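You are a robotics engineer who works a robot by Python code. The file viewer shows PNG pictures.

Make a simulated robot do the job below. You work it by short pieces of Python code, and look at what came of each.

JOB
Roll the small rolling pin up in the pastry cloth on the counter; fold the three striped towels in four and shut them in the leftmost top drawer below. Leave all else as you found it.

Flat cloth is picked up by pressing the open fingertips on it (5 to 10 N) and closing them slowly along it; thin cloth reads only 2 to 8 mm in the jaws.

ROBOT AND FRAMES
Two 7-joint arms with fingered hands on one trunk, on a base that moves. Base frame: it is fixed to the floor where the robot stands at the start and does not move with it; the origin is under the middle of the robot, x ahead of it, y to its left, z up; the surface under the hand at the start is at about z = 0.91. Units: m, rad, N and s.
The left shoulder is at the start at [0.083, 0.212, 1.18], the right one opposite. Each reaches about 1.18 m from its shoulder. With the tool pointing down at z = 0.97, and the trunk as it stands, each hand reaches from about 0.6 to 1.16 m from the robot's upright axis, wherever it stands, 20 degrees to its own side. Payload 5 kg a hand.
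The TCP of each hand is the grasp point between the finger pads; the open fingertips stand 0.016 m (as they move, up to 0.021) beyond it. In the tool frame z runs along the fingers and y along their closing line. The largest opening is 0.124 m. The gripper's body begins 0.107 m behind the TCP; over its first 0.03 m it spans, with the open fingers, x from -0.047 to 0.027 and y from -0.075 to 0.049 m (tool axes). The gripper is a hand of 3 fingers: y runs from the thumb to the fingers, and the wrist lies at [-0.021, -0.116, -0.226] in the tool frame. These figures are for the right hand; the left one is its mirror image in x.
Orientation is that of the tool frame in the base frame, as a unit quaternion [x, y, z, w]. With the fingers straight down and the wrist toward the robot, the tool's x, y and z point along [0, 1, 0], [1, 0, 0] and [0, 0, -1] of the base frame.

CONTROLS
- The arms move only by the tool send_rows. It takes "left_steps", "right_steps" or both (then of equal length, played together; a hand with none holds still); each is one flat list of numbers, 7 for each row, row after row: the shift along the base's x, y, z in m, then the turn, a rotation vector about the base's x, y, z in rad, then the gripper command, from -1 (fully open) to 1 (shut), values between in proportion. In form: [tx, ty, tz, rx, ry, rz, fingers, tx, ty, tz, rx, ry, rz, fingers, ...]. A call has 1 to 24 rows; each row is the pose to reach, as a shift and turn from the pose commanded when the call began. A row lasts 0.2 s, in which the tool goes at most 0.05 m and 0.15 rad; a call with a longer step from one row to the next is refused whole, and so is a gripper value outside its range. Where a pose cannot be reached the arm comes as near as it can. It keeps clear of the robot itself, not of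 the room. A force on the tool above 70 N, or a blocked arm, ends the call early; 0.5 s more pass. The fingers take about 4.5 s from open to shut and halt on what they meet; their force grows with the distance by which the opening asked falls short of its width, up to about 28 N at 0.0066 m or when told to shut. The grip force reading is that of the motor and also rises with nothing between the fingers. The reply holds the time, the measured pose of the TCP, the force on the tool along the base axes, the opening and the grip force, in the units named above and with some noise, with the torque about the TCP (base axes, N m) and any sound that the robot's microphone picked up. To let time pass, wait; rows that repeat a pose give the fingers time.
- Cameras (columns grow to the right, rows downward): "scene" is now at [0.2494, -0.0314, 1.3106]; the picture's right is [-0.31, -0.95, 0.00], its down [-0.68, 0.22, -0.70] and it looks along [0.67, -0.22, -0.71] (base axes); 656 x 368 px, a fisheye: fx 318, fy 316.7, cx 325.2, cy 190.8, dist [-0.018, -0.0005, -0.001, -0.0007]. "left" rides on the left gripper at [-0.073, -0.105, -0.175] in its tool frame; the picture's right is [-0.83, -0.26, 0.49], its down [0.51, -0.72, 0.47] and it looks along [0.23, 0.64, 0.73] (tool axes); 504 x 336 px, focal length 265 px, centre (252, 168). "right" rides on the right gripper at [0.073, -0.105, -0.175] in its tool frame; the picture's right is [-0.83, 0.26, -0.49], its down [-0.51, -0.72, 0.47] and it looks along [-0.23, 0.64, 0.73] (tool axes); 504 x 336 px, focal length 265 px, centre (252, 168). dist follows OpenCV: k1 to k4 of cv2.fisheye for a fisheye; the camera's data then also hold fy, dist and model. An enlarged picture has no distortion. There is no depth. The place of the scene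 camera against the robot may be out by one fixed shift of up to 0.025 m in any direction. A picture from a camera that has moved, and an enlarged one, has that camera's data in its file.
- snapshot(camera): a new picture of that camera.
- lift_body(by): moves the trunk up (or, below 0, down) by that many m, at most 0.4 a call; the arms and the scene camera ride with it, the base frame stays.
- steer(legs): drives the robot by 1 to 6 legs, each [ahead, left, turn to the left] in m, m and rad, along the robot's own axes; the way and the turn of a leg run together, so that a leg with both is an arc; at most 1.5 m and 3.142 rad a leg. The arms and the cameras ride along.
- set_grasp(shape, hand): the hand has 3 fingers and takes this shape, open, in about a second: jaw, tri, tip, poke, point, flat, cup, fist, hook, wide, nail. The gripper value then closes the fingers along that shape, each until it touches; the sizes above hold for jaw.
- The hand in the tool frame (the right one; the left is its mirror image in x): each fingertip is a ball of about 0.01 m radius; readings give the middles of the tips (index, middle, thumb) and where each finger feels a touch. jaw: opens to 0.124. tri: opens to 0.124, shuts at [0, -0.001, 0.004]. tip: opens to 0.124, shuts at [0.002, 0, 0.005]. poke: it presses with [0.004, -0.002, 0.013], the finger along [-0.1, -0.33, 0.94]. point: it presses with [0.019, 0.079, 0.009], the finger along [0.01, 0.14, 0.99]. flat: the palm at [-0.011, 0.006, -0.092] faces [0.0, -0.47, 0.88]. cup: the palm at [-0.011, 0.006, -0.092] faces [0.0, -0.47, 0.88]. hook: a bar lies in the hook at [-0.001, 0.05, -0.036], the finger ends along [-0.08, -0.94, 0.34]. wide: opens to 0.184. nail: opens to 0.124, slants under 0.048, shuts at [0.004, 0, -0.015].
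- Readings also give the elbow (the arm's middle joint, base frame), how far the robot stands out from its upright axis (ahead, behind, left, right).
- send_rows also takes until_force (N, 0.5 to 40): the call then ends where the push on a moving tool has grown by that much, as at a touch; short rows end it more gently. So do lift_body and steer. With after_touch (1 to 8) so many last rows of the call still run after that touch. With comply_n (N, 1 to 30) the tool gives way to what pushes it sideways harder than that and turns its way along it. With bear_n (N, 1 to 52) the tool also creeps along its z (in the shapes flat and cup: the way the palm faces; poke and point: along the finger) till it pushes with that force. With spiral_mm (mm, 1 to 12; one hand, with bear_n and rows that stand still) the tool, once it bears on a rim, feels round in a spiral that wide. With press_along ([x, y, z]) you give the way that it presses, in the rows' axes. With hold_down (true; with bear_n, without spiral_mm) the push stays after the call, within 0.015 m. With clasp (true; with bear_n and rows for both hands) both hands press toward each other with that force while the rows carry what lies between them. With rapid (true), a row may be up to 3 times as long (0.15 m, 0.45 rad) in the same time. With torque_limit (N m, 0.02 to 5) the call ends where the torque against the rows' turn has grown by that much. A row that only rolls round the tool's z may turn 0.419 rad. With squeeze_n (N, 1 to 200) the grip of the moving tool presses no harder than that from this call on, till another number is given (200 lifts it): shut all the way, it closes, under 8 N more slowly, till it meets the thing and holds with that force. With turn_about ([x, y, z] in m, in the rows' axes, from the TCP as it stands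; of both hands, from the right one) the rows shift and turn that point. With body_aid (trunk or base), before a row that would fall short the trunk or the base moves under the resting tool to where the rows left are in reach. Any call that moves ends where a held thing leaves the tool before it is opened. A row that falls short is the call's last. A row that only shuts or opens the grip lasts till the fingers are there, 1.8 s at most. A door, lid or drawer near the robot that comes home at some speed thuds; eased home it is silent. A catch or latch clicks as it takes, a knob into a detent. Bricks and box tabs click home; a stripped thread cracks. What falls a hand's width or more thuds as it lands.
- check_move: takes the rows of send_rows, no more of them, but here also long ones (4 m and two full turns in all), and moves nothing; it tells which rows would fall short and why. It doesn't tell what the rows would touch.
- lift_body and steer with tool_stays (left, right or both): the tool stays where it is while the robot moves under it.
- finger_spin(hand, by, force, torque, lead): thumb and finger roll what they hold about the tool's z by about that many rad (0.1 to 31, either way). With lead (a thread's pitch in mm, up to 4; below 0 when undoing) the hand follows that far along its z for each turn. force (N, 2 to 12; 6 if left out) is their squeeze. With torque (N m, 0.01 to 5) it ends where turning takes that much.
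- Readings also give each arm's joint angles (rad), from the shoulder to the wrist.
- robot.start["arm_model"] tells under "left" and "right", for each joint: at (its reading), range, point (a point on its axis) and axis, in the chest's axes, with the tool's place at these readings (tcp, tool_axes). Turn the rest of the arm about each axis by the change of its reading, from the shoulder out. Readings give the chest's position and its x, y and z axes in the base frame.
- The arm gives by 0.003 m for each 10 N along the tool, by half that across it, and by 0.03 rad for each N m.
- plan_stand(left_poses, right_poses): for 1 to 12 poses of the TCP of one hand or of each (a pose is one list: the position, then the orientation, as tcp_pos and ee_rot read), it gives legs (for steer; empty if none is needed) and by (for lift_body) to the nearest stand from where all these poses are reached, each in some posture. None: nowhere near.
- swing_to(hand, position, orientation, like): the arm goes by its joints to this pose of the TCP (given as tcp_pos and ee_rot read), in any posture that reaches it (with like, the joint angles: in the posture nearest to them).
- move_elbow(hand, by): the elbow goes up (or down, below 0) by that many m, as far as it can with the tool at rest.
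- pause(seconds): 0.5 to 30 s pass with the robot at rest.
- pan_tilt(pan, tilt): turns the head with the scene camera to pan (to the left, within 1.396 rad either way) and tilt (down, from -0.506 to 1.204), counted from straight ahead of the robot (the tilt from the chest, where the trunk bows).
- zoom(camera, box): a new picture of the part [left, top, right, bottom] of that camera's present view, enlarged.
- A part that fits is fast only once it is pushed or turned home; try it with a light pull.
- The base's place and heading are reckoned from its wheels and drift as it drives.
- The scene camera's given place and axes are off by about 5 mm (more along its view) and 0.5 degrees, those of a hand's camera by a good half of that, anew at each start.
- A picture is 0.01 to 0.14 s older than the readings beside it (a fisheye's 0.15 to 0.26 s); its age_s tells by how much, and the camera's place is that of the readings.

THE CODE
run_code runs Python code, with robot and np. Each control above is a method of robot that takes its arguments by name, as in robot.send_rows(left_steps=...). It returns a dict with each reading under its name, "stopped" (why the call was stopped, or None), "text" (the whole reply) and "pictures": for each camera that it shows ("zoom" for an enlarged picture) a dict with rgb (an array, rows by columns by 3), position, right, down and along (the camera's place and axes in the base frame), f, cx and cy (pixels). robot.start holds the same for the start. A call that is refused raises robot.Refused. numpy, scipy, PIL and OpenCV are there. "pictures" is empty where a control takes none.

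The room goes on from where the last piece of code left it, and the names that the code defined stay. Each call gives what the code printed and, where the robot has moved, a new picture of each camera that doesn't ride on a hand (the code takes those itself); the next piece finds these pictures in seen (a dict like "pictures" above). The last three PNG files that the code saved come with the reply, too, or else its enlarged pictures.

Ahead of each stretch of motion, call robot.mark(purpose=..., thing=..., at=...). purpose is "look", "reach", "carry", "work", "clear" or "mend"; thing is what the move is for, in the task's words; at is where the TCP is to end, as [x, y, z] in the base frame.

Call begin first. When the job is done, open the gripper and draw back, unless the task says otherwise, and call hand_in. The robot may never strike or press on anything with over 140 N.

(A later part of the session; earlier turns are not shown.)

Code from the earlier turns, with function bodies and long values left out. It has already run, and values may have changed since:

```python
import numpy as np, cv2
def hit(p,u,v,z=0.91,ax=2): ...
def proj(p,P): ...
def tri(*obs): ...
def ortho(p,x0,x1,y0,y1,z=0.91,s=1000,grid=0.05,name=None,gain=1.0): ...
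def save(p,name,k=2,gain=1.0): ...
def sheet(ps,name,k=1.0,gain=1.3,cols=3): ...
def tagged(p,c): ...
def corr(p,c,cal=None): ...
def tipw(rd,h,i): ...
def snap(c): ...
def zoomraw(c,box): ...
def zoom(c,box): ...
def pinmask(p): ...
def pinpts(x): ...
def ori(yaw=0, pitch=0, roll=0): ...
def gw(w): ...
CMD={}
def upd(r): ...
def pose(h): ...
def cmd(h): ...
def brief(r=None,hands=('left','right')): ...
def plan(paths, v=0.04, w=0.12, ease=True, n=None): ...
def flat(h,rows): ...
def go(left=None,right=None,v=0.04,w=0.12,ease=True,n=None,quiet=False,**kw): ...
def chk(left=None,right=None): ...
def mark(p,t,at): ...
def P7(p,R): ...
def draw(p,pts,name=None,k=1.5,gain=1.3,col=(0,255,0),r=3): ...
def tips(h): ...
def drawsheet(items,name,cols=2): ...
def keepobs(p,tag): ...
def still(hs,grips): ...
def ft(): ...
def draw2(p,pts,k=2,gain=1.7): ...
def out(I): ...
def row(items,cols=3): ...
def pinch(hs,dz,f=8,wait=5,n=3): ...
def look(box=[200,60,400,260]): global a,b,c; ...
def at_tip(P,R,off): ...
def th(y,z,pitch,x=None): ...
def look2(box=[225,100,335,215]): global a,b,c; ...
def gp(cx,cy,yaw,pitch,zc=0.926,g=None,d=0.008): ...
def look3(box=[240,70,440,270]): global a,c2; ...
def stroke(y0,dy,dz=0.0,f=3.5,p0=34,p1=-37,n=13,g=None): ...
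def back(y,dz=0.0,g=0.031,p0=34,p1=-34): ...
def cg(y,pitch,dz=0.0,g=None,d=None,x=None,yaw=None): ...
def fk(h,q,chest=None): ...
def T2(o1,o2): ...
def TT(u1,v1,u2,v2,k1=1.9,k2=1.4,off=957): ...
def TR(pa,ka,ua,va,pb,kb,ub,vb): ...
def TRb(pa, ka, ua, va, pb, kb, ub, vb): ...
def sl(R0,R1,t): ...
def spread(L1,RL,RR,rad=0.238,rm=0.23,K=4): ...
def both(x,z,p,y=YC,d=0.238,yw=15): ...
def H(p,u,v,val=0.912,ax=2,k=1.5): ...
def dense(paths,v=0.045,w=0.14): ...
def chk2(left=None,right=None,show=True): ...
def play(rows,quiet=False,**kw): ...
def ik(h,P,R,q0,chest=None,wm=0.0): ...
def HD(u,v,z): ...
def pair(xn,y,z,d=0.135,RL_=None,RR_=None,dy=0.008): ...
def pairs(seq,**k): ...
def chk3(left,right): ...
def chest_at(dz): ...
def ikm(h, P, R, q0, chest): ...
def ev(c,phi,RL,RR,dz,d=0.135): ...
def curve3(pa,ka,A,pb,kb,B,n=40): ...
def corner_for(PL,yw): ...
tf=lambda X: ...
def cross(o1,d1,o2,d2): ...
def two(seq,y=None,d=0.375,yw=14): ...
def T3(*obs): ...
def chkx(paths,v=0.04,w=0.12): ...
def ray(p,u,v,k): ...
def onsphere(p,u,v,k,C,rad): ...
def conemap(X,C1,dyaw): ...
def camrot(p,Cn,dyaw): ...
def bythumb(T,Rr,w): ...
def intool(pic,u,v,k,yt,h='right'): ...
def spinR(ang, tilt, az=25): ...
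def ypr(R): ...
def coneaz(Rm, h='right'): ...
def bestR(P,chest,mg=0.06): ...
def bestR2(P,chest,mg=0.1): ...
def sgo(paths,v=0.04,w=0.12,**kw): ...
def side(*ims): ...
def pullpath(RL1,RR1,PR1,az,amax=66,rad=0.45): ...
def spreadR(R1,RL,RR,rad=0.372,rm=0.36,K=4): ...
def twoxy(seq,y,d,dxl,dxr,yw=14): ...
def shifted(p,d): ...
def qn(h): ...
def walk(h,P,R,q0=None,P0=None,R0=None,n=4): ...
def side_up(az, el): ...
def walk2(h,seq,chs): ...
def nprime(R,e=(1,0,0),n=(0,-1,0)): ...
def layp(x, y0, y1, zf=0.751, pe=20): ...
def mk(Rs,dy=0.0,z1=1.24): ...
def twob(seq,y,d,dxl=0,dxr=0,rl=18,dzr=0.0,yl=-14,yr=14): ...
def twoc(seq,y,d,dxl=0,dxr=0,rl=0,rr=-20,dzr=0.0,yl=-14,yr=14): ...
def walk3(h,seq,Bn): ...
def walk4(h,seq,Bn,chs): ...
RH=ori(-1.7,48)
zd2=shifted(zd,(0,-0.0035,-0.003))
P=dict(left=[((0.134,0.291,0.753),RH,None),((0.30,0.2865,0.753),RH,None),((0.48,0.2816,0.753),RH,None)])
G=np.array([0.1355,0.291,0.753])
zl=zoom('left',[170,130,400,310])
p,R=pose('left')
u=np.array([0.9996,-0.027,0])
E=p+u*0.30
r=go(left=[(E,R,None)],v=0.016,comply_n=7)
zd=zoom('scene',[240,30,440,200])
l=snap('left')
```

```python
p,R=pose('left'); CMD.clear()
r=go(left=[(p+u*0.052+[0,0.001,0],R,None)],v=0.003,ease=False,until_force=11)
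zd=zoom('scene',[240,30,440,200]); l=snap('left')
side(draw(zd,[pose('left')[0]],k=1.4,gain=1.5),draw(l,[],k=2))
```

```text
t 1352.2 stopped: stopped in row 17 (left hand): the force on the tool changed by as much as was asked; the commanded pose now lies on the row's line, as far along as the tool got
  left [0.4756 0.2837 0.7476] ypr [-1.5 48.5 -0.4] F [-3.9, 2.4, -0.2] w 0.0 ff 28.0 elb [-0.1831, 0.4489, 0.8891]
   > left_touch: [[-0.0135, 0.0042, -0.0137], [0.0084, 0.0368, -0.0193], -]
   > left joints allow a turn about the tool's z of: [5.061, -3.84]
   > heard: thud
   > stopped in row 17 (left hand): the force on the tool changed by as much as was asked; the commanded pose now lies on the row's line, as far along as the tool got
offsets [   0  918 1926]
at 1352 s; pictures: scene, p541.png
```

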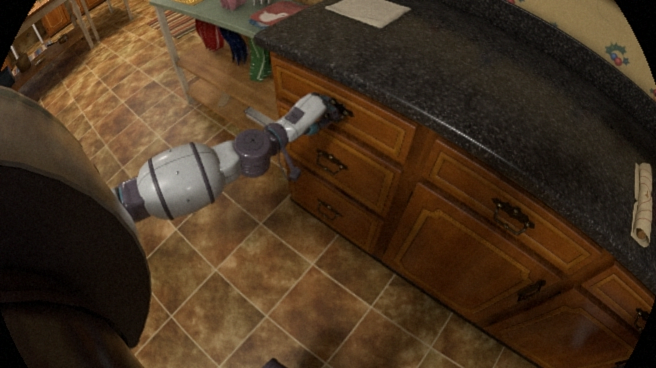

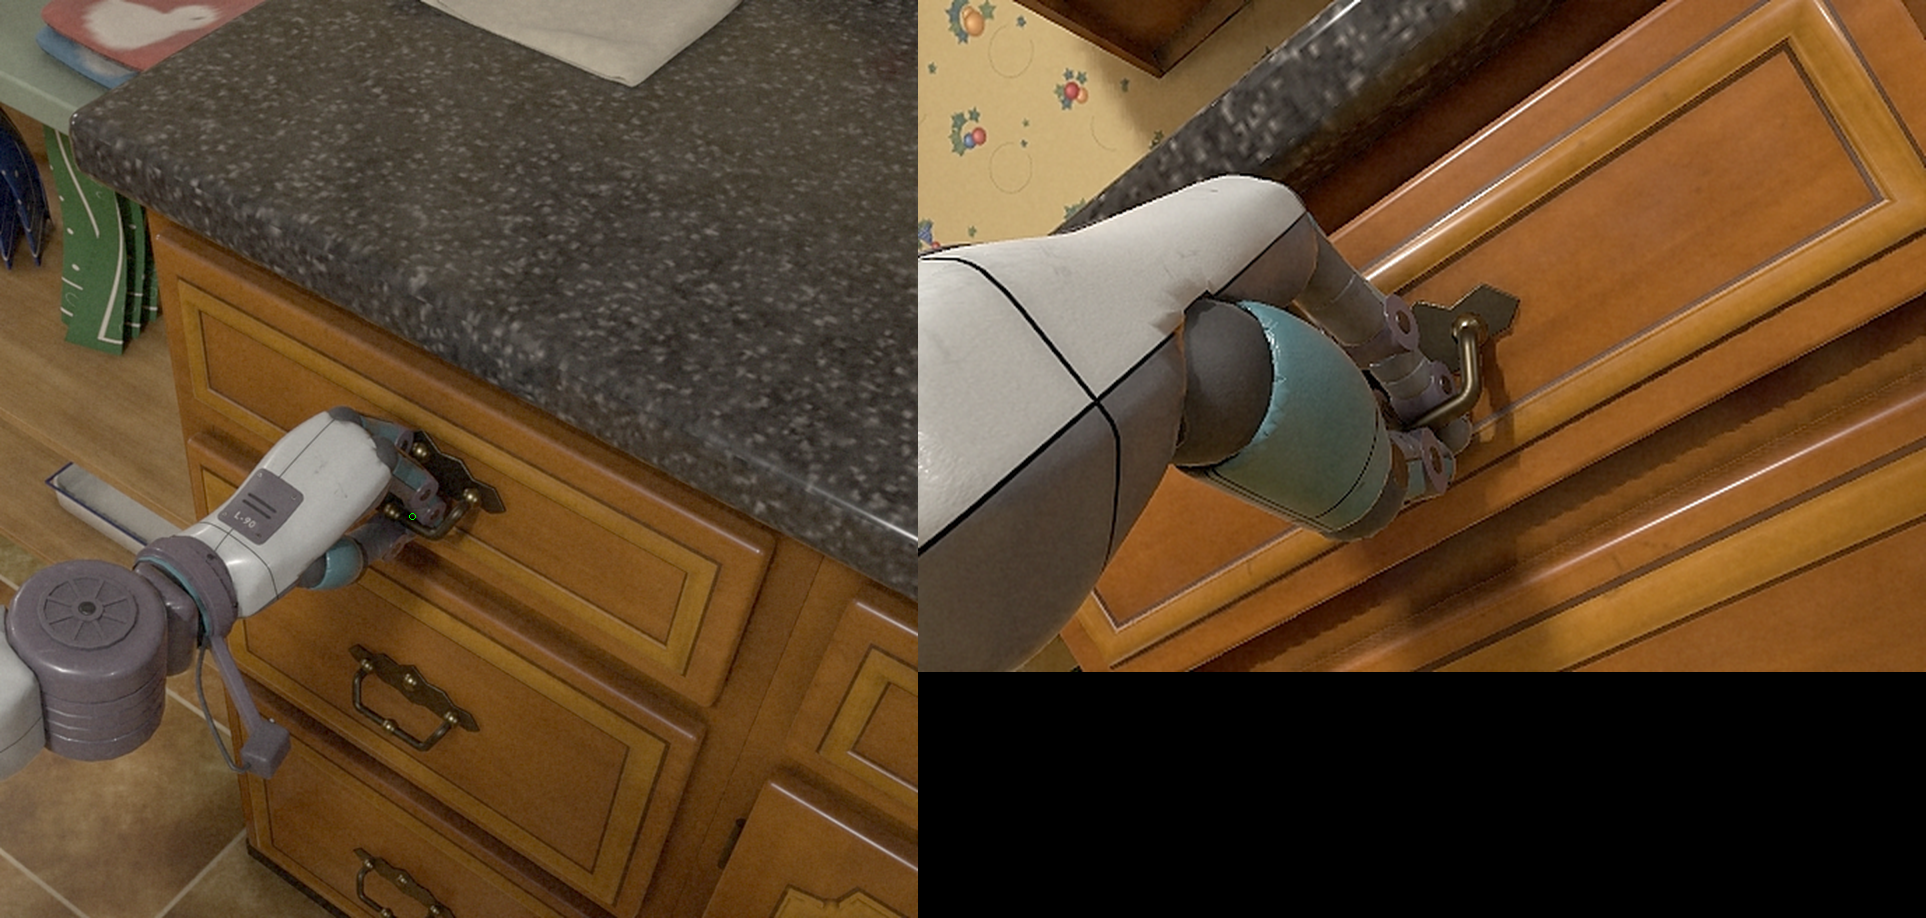

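```python
p,R=pose('left'); CMD.clear(); zt=R.apply([0,0,1]); print(zt)
mark('clear','leftmost top drawer handle',(0.30,0.30,0.90))
r=play(dict(left=[(p-zt*0.002,R,gw(0.008)),(p-zt*0.004,R,gw(0.015)),(p-zt*0.006,R,gw(0.017)),(p-zt*0.010,R,gw(0.02)),(p-zt*0.013,R,gw(0.021))]))
print([l for l in r['text'].split('\n') if 'fingertips' in l])
if not r['bad']:
    r=go(left=[(p-zt*0.045,R,gw(0.022))],v=0.008,until_force=5)
zd=zoom('scene',[240,30,440,200]); l=snap('left')
side(draw(zd,[pose('left')[0]],k=1.4,gain=1.5),draw(l,[],k=2))
```

```text
[ 0.748  -0.0265 -0.6632]
t 1353.7 stopped: None
  left [0.4654 0.2853 0.757 ] ypr [-1.4 48.4 -0.4] F [-7.1, 4.9, -3.1] w 0.0264 ff 0.1 elb [-0.1898, 0.4592, 0.9002]
   > left_touch: [-, [0.0128, 0.0404, -0.0014], -]
   > left joints allow a turn about the tool's z of: [5.061, -3.665]
['left_fingertips: [[-0.0101, 0.0215, 0.0045], [0.0158, 0.0166, 0.0021], [0.0, -0.0231, 0.0025]]', 'right_fingertips: [[0.008, 0.0228, 0.0042], [-0.0156, 0.0231, 0.0053], [0.0003, -0.0247, 0.0025]]']
t 1355.3 stopped: None
  left [0.442  0.2844 0.7785] ypr [-1.8 48.2 -0.1] F [-0.6, 0.6, -0.2] w 0.0219 ff 0.0 elb [-0.205, 0.479, 0.925]
   > left joints allow a turn about the tool's z of: [5.061, -3.316]
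offsets [   0  918 1926]
at 1355 s; pictures: scene, p542.png
```

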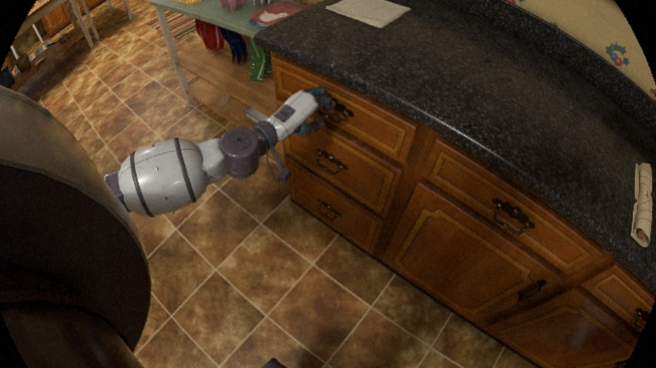

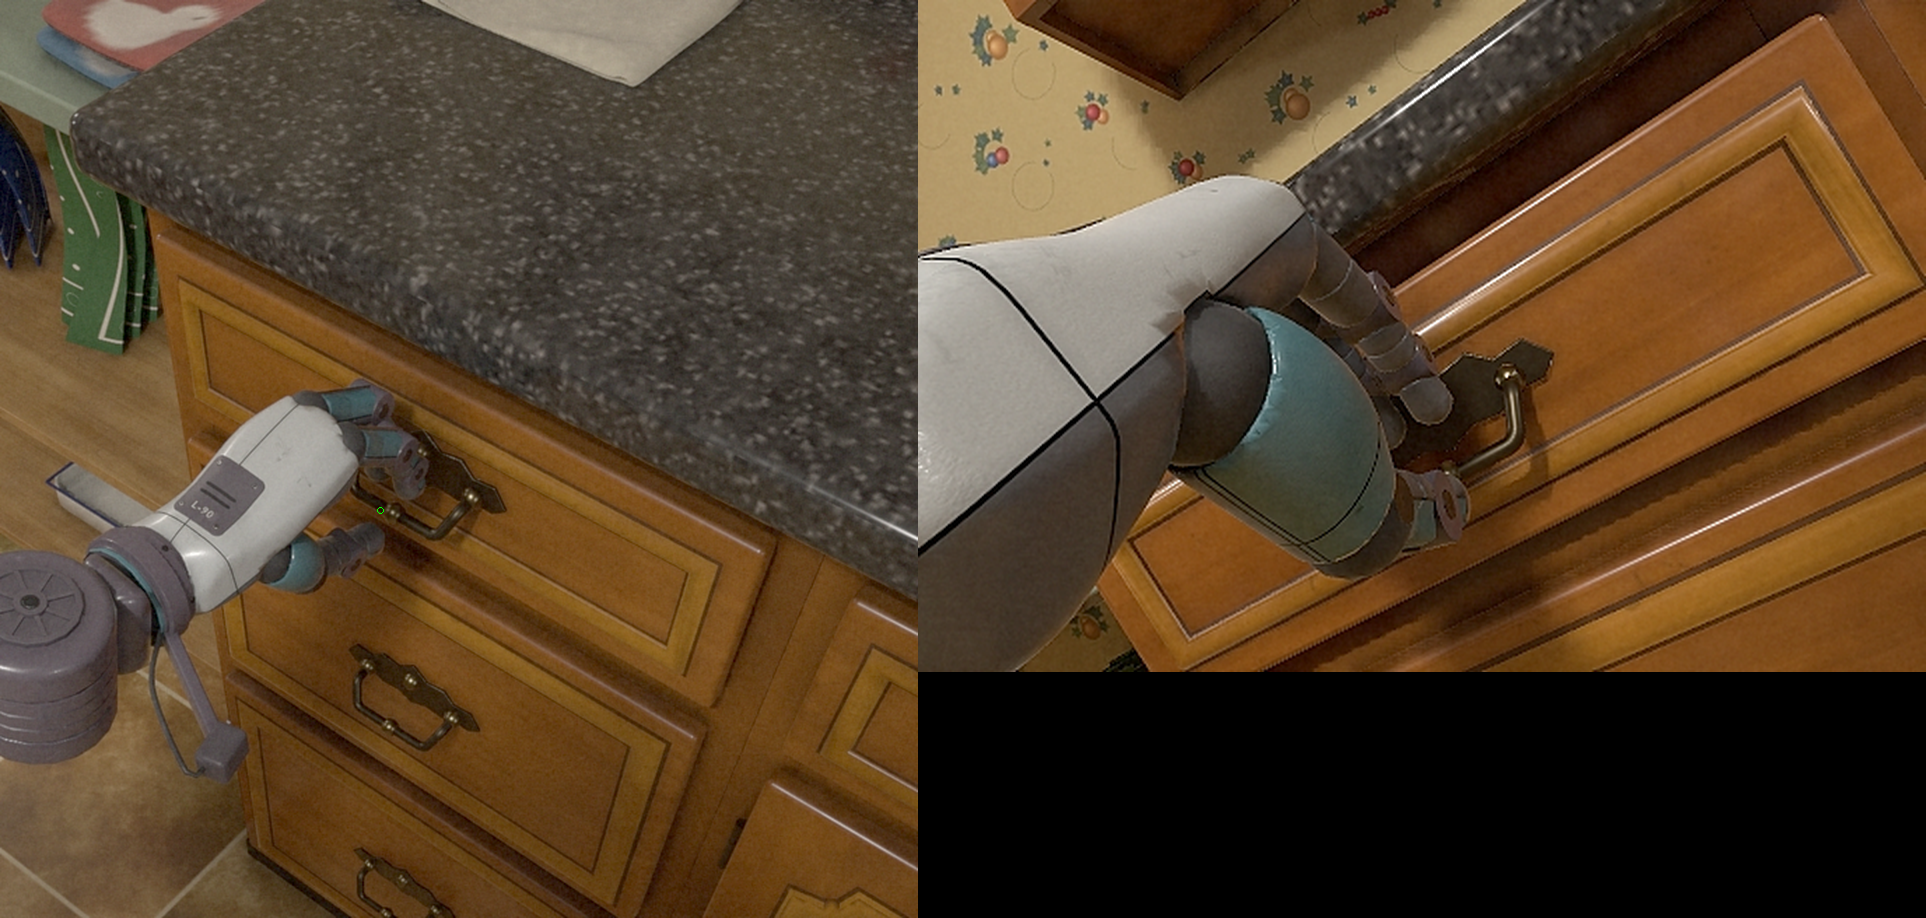

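```python
pr,Rr=cmd('right')
P=dict(left=[((0.40,0.288,0.805),ori(-4,44),gw(0.04)),((0.31,0.31,0.86),ori(-12,34),-1.0)],right=[(pr,Rr,gw(0.05)),(pr,Rr,-1.0)])
if chkx(P,0.014,0.08):
    mark('clear','leftmost top drawer',(0.31,0.31,0.86))
    r=sgo(P,0.014,0.08)
zd=zoom('scene',[240,30,440,200])
A=draw(zd,[],k=1.3,gain=1.5)
upd(robot.pan_tilt(pan=-0.1,tilt=0.7))
s=snap('scene'); 
uv=proj(s,np.array([0.65,-0.56,0.93])); print(uv)
zr=zoom('scene',[int(uv[0])-55,int(uv[1])-55,int(uv[0])+55,int(uv[1])+55])
side(A,draw(zr,[],k=1.3,gain=1.5)); brief()
out(draw(s,[],k=2.5,gain=1.4))
```

```text
13 OK
t 1358.4 stopped: None
  left [0.3111 0.3097 0.8618] ypr [-12.4  33.9   0.4] F [-0.2, 0.7, -0.2] w 0.0781 ff 0.1 elb [-0.262, 0.569, 1.1551]
  right [ 0.4715 -0.3308  1.1998] ypr [25.1 18.1  0.1] F [-0.4, 0.5, 0.2] w 0.0891 ff 0.0 elb [-0.0097, -0.7159, 1.4509]
   > left joints allow a turn about the tool's z of: [5.76, -0.698]
   > right joints allow a turn about the tool's z of: [2.443, -0.175]
[463.4488 151.9021]
offsets [   0  852 1704]
t 1360.0 stopped: None
  left [0.3112 0.3095 0.8623] ypr [-12.2  33.9   0.3] F [-0.4, 0.7, -0.4] w 0.1153 ff 0.0 elb [-0.2621, 0.5699, 1.1549]
  right [ 0.4716 -0.3307  1.2   ] ypr [25.1 18.1 -0.1] F [-0.4, 0.4, -0.1] w 0.1184 ff 0.1 elb [-0.0097, -0.7159, 1.4509]
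at 1360 s; pictures: scene, p543.png, p544.png
```

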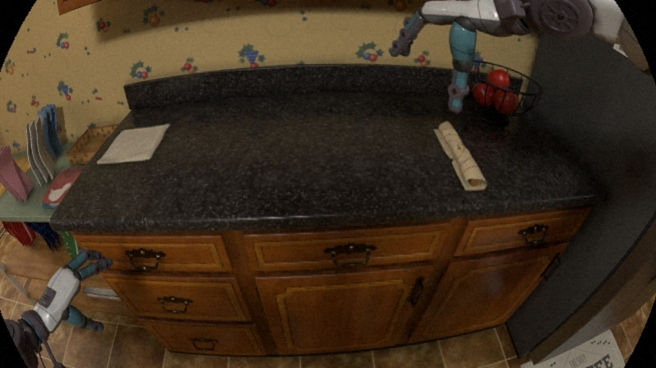

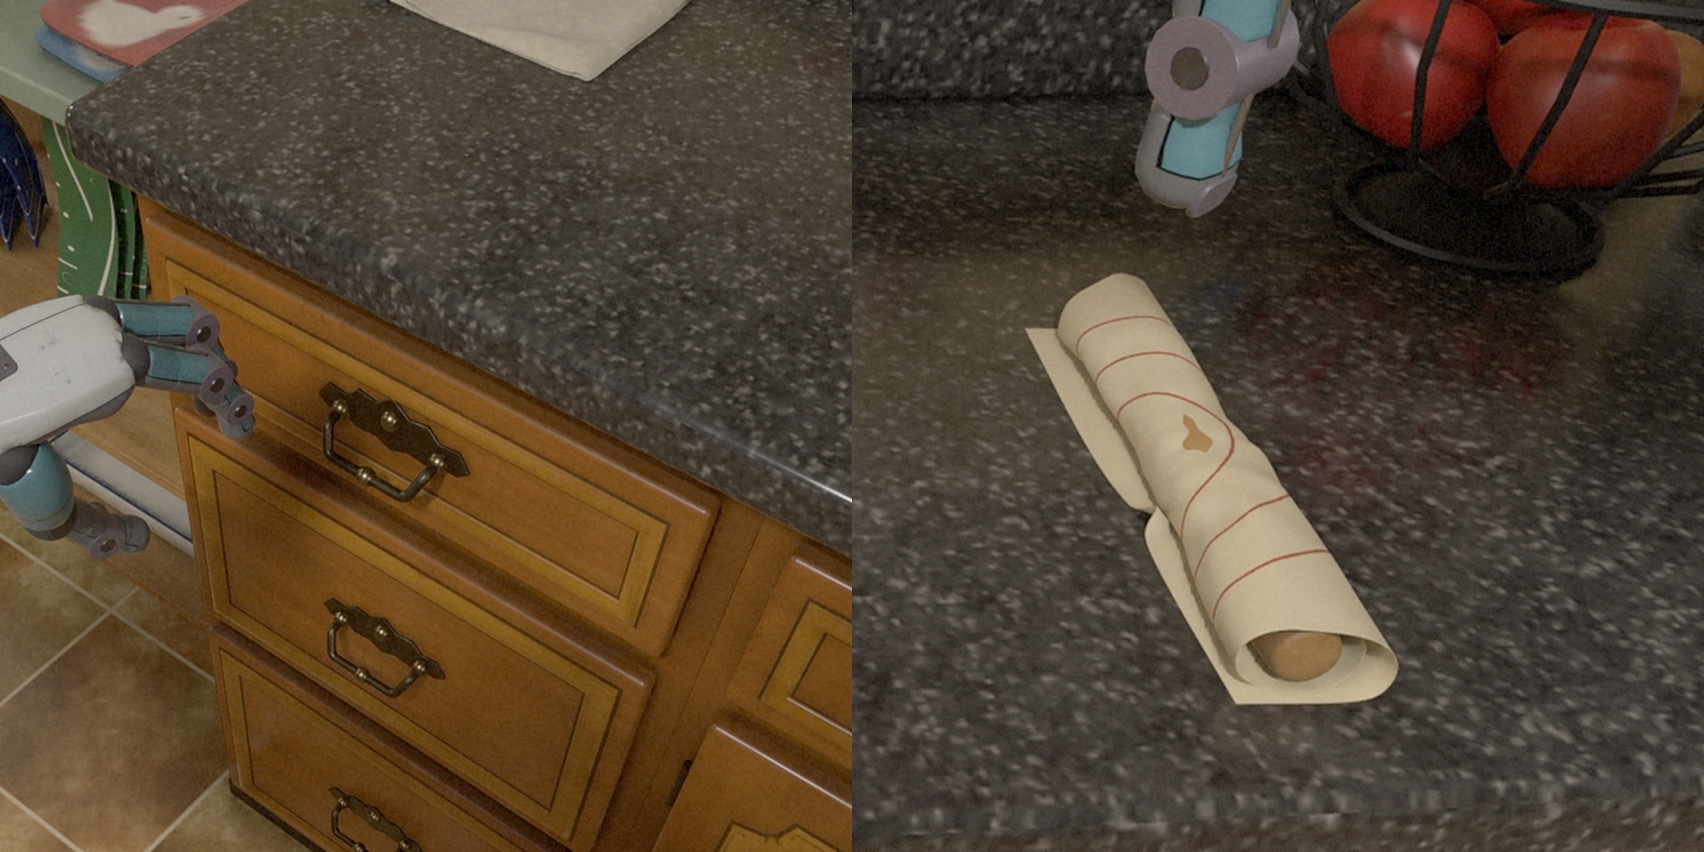

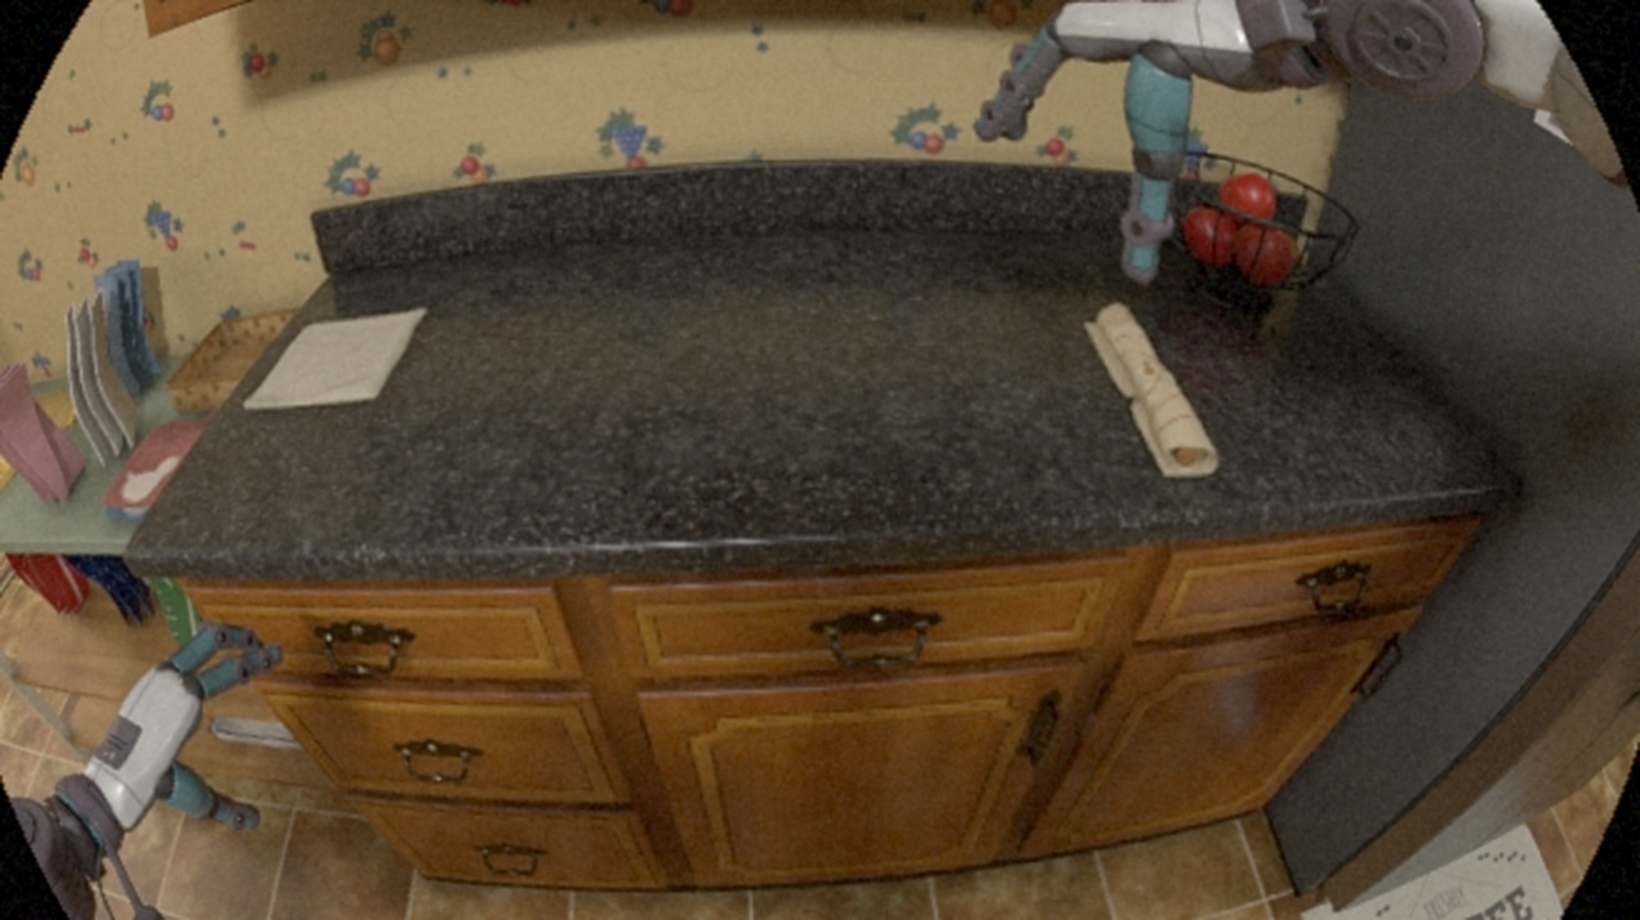

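Request:
hand_in()

```text
Handed in.
```

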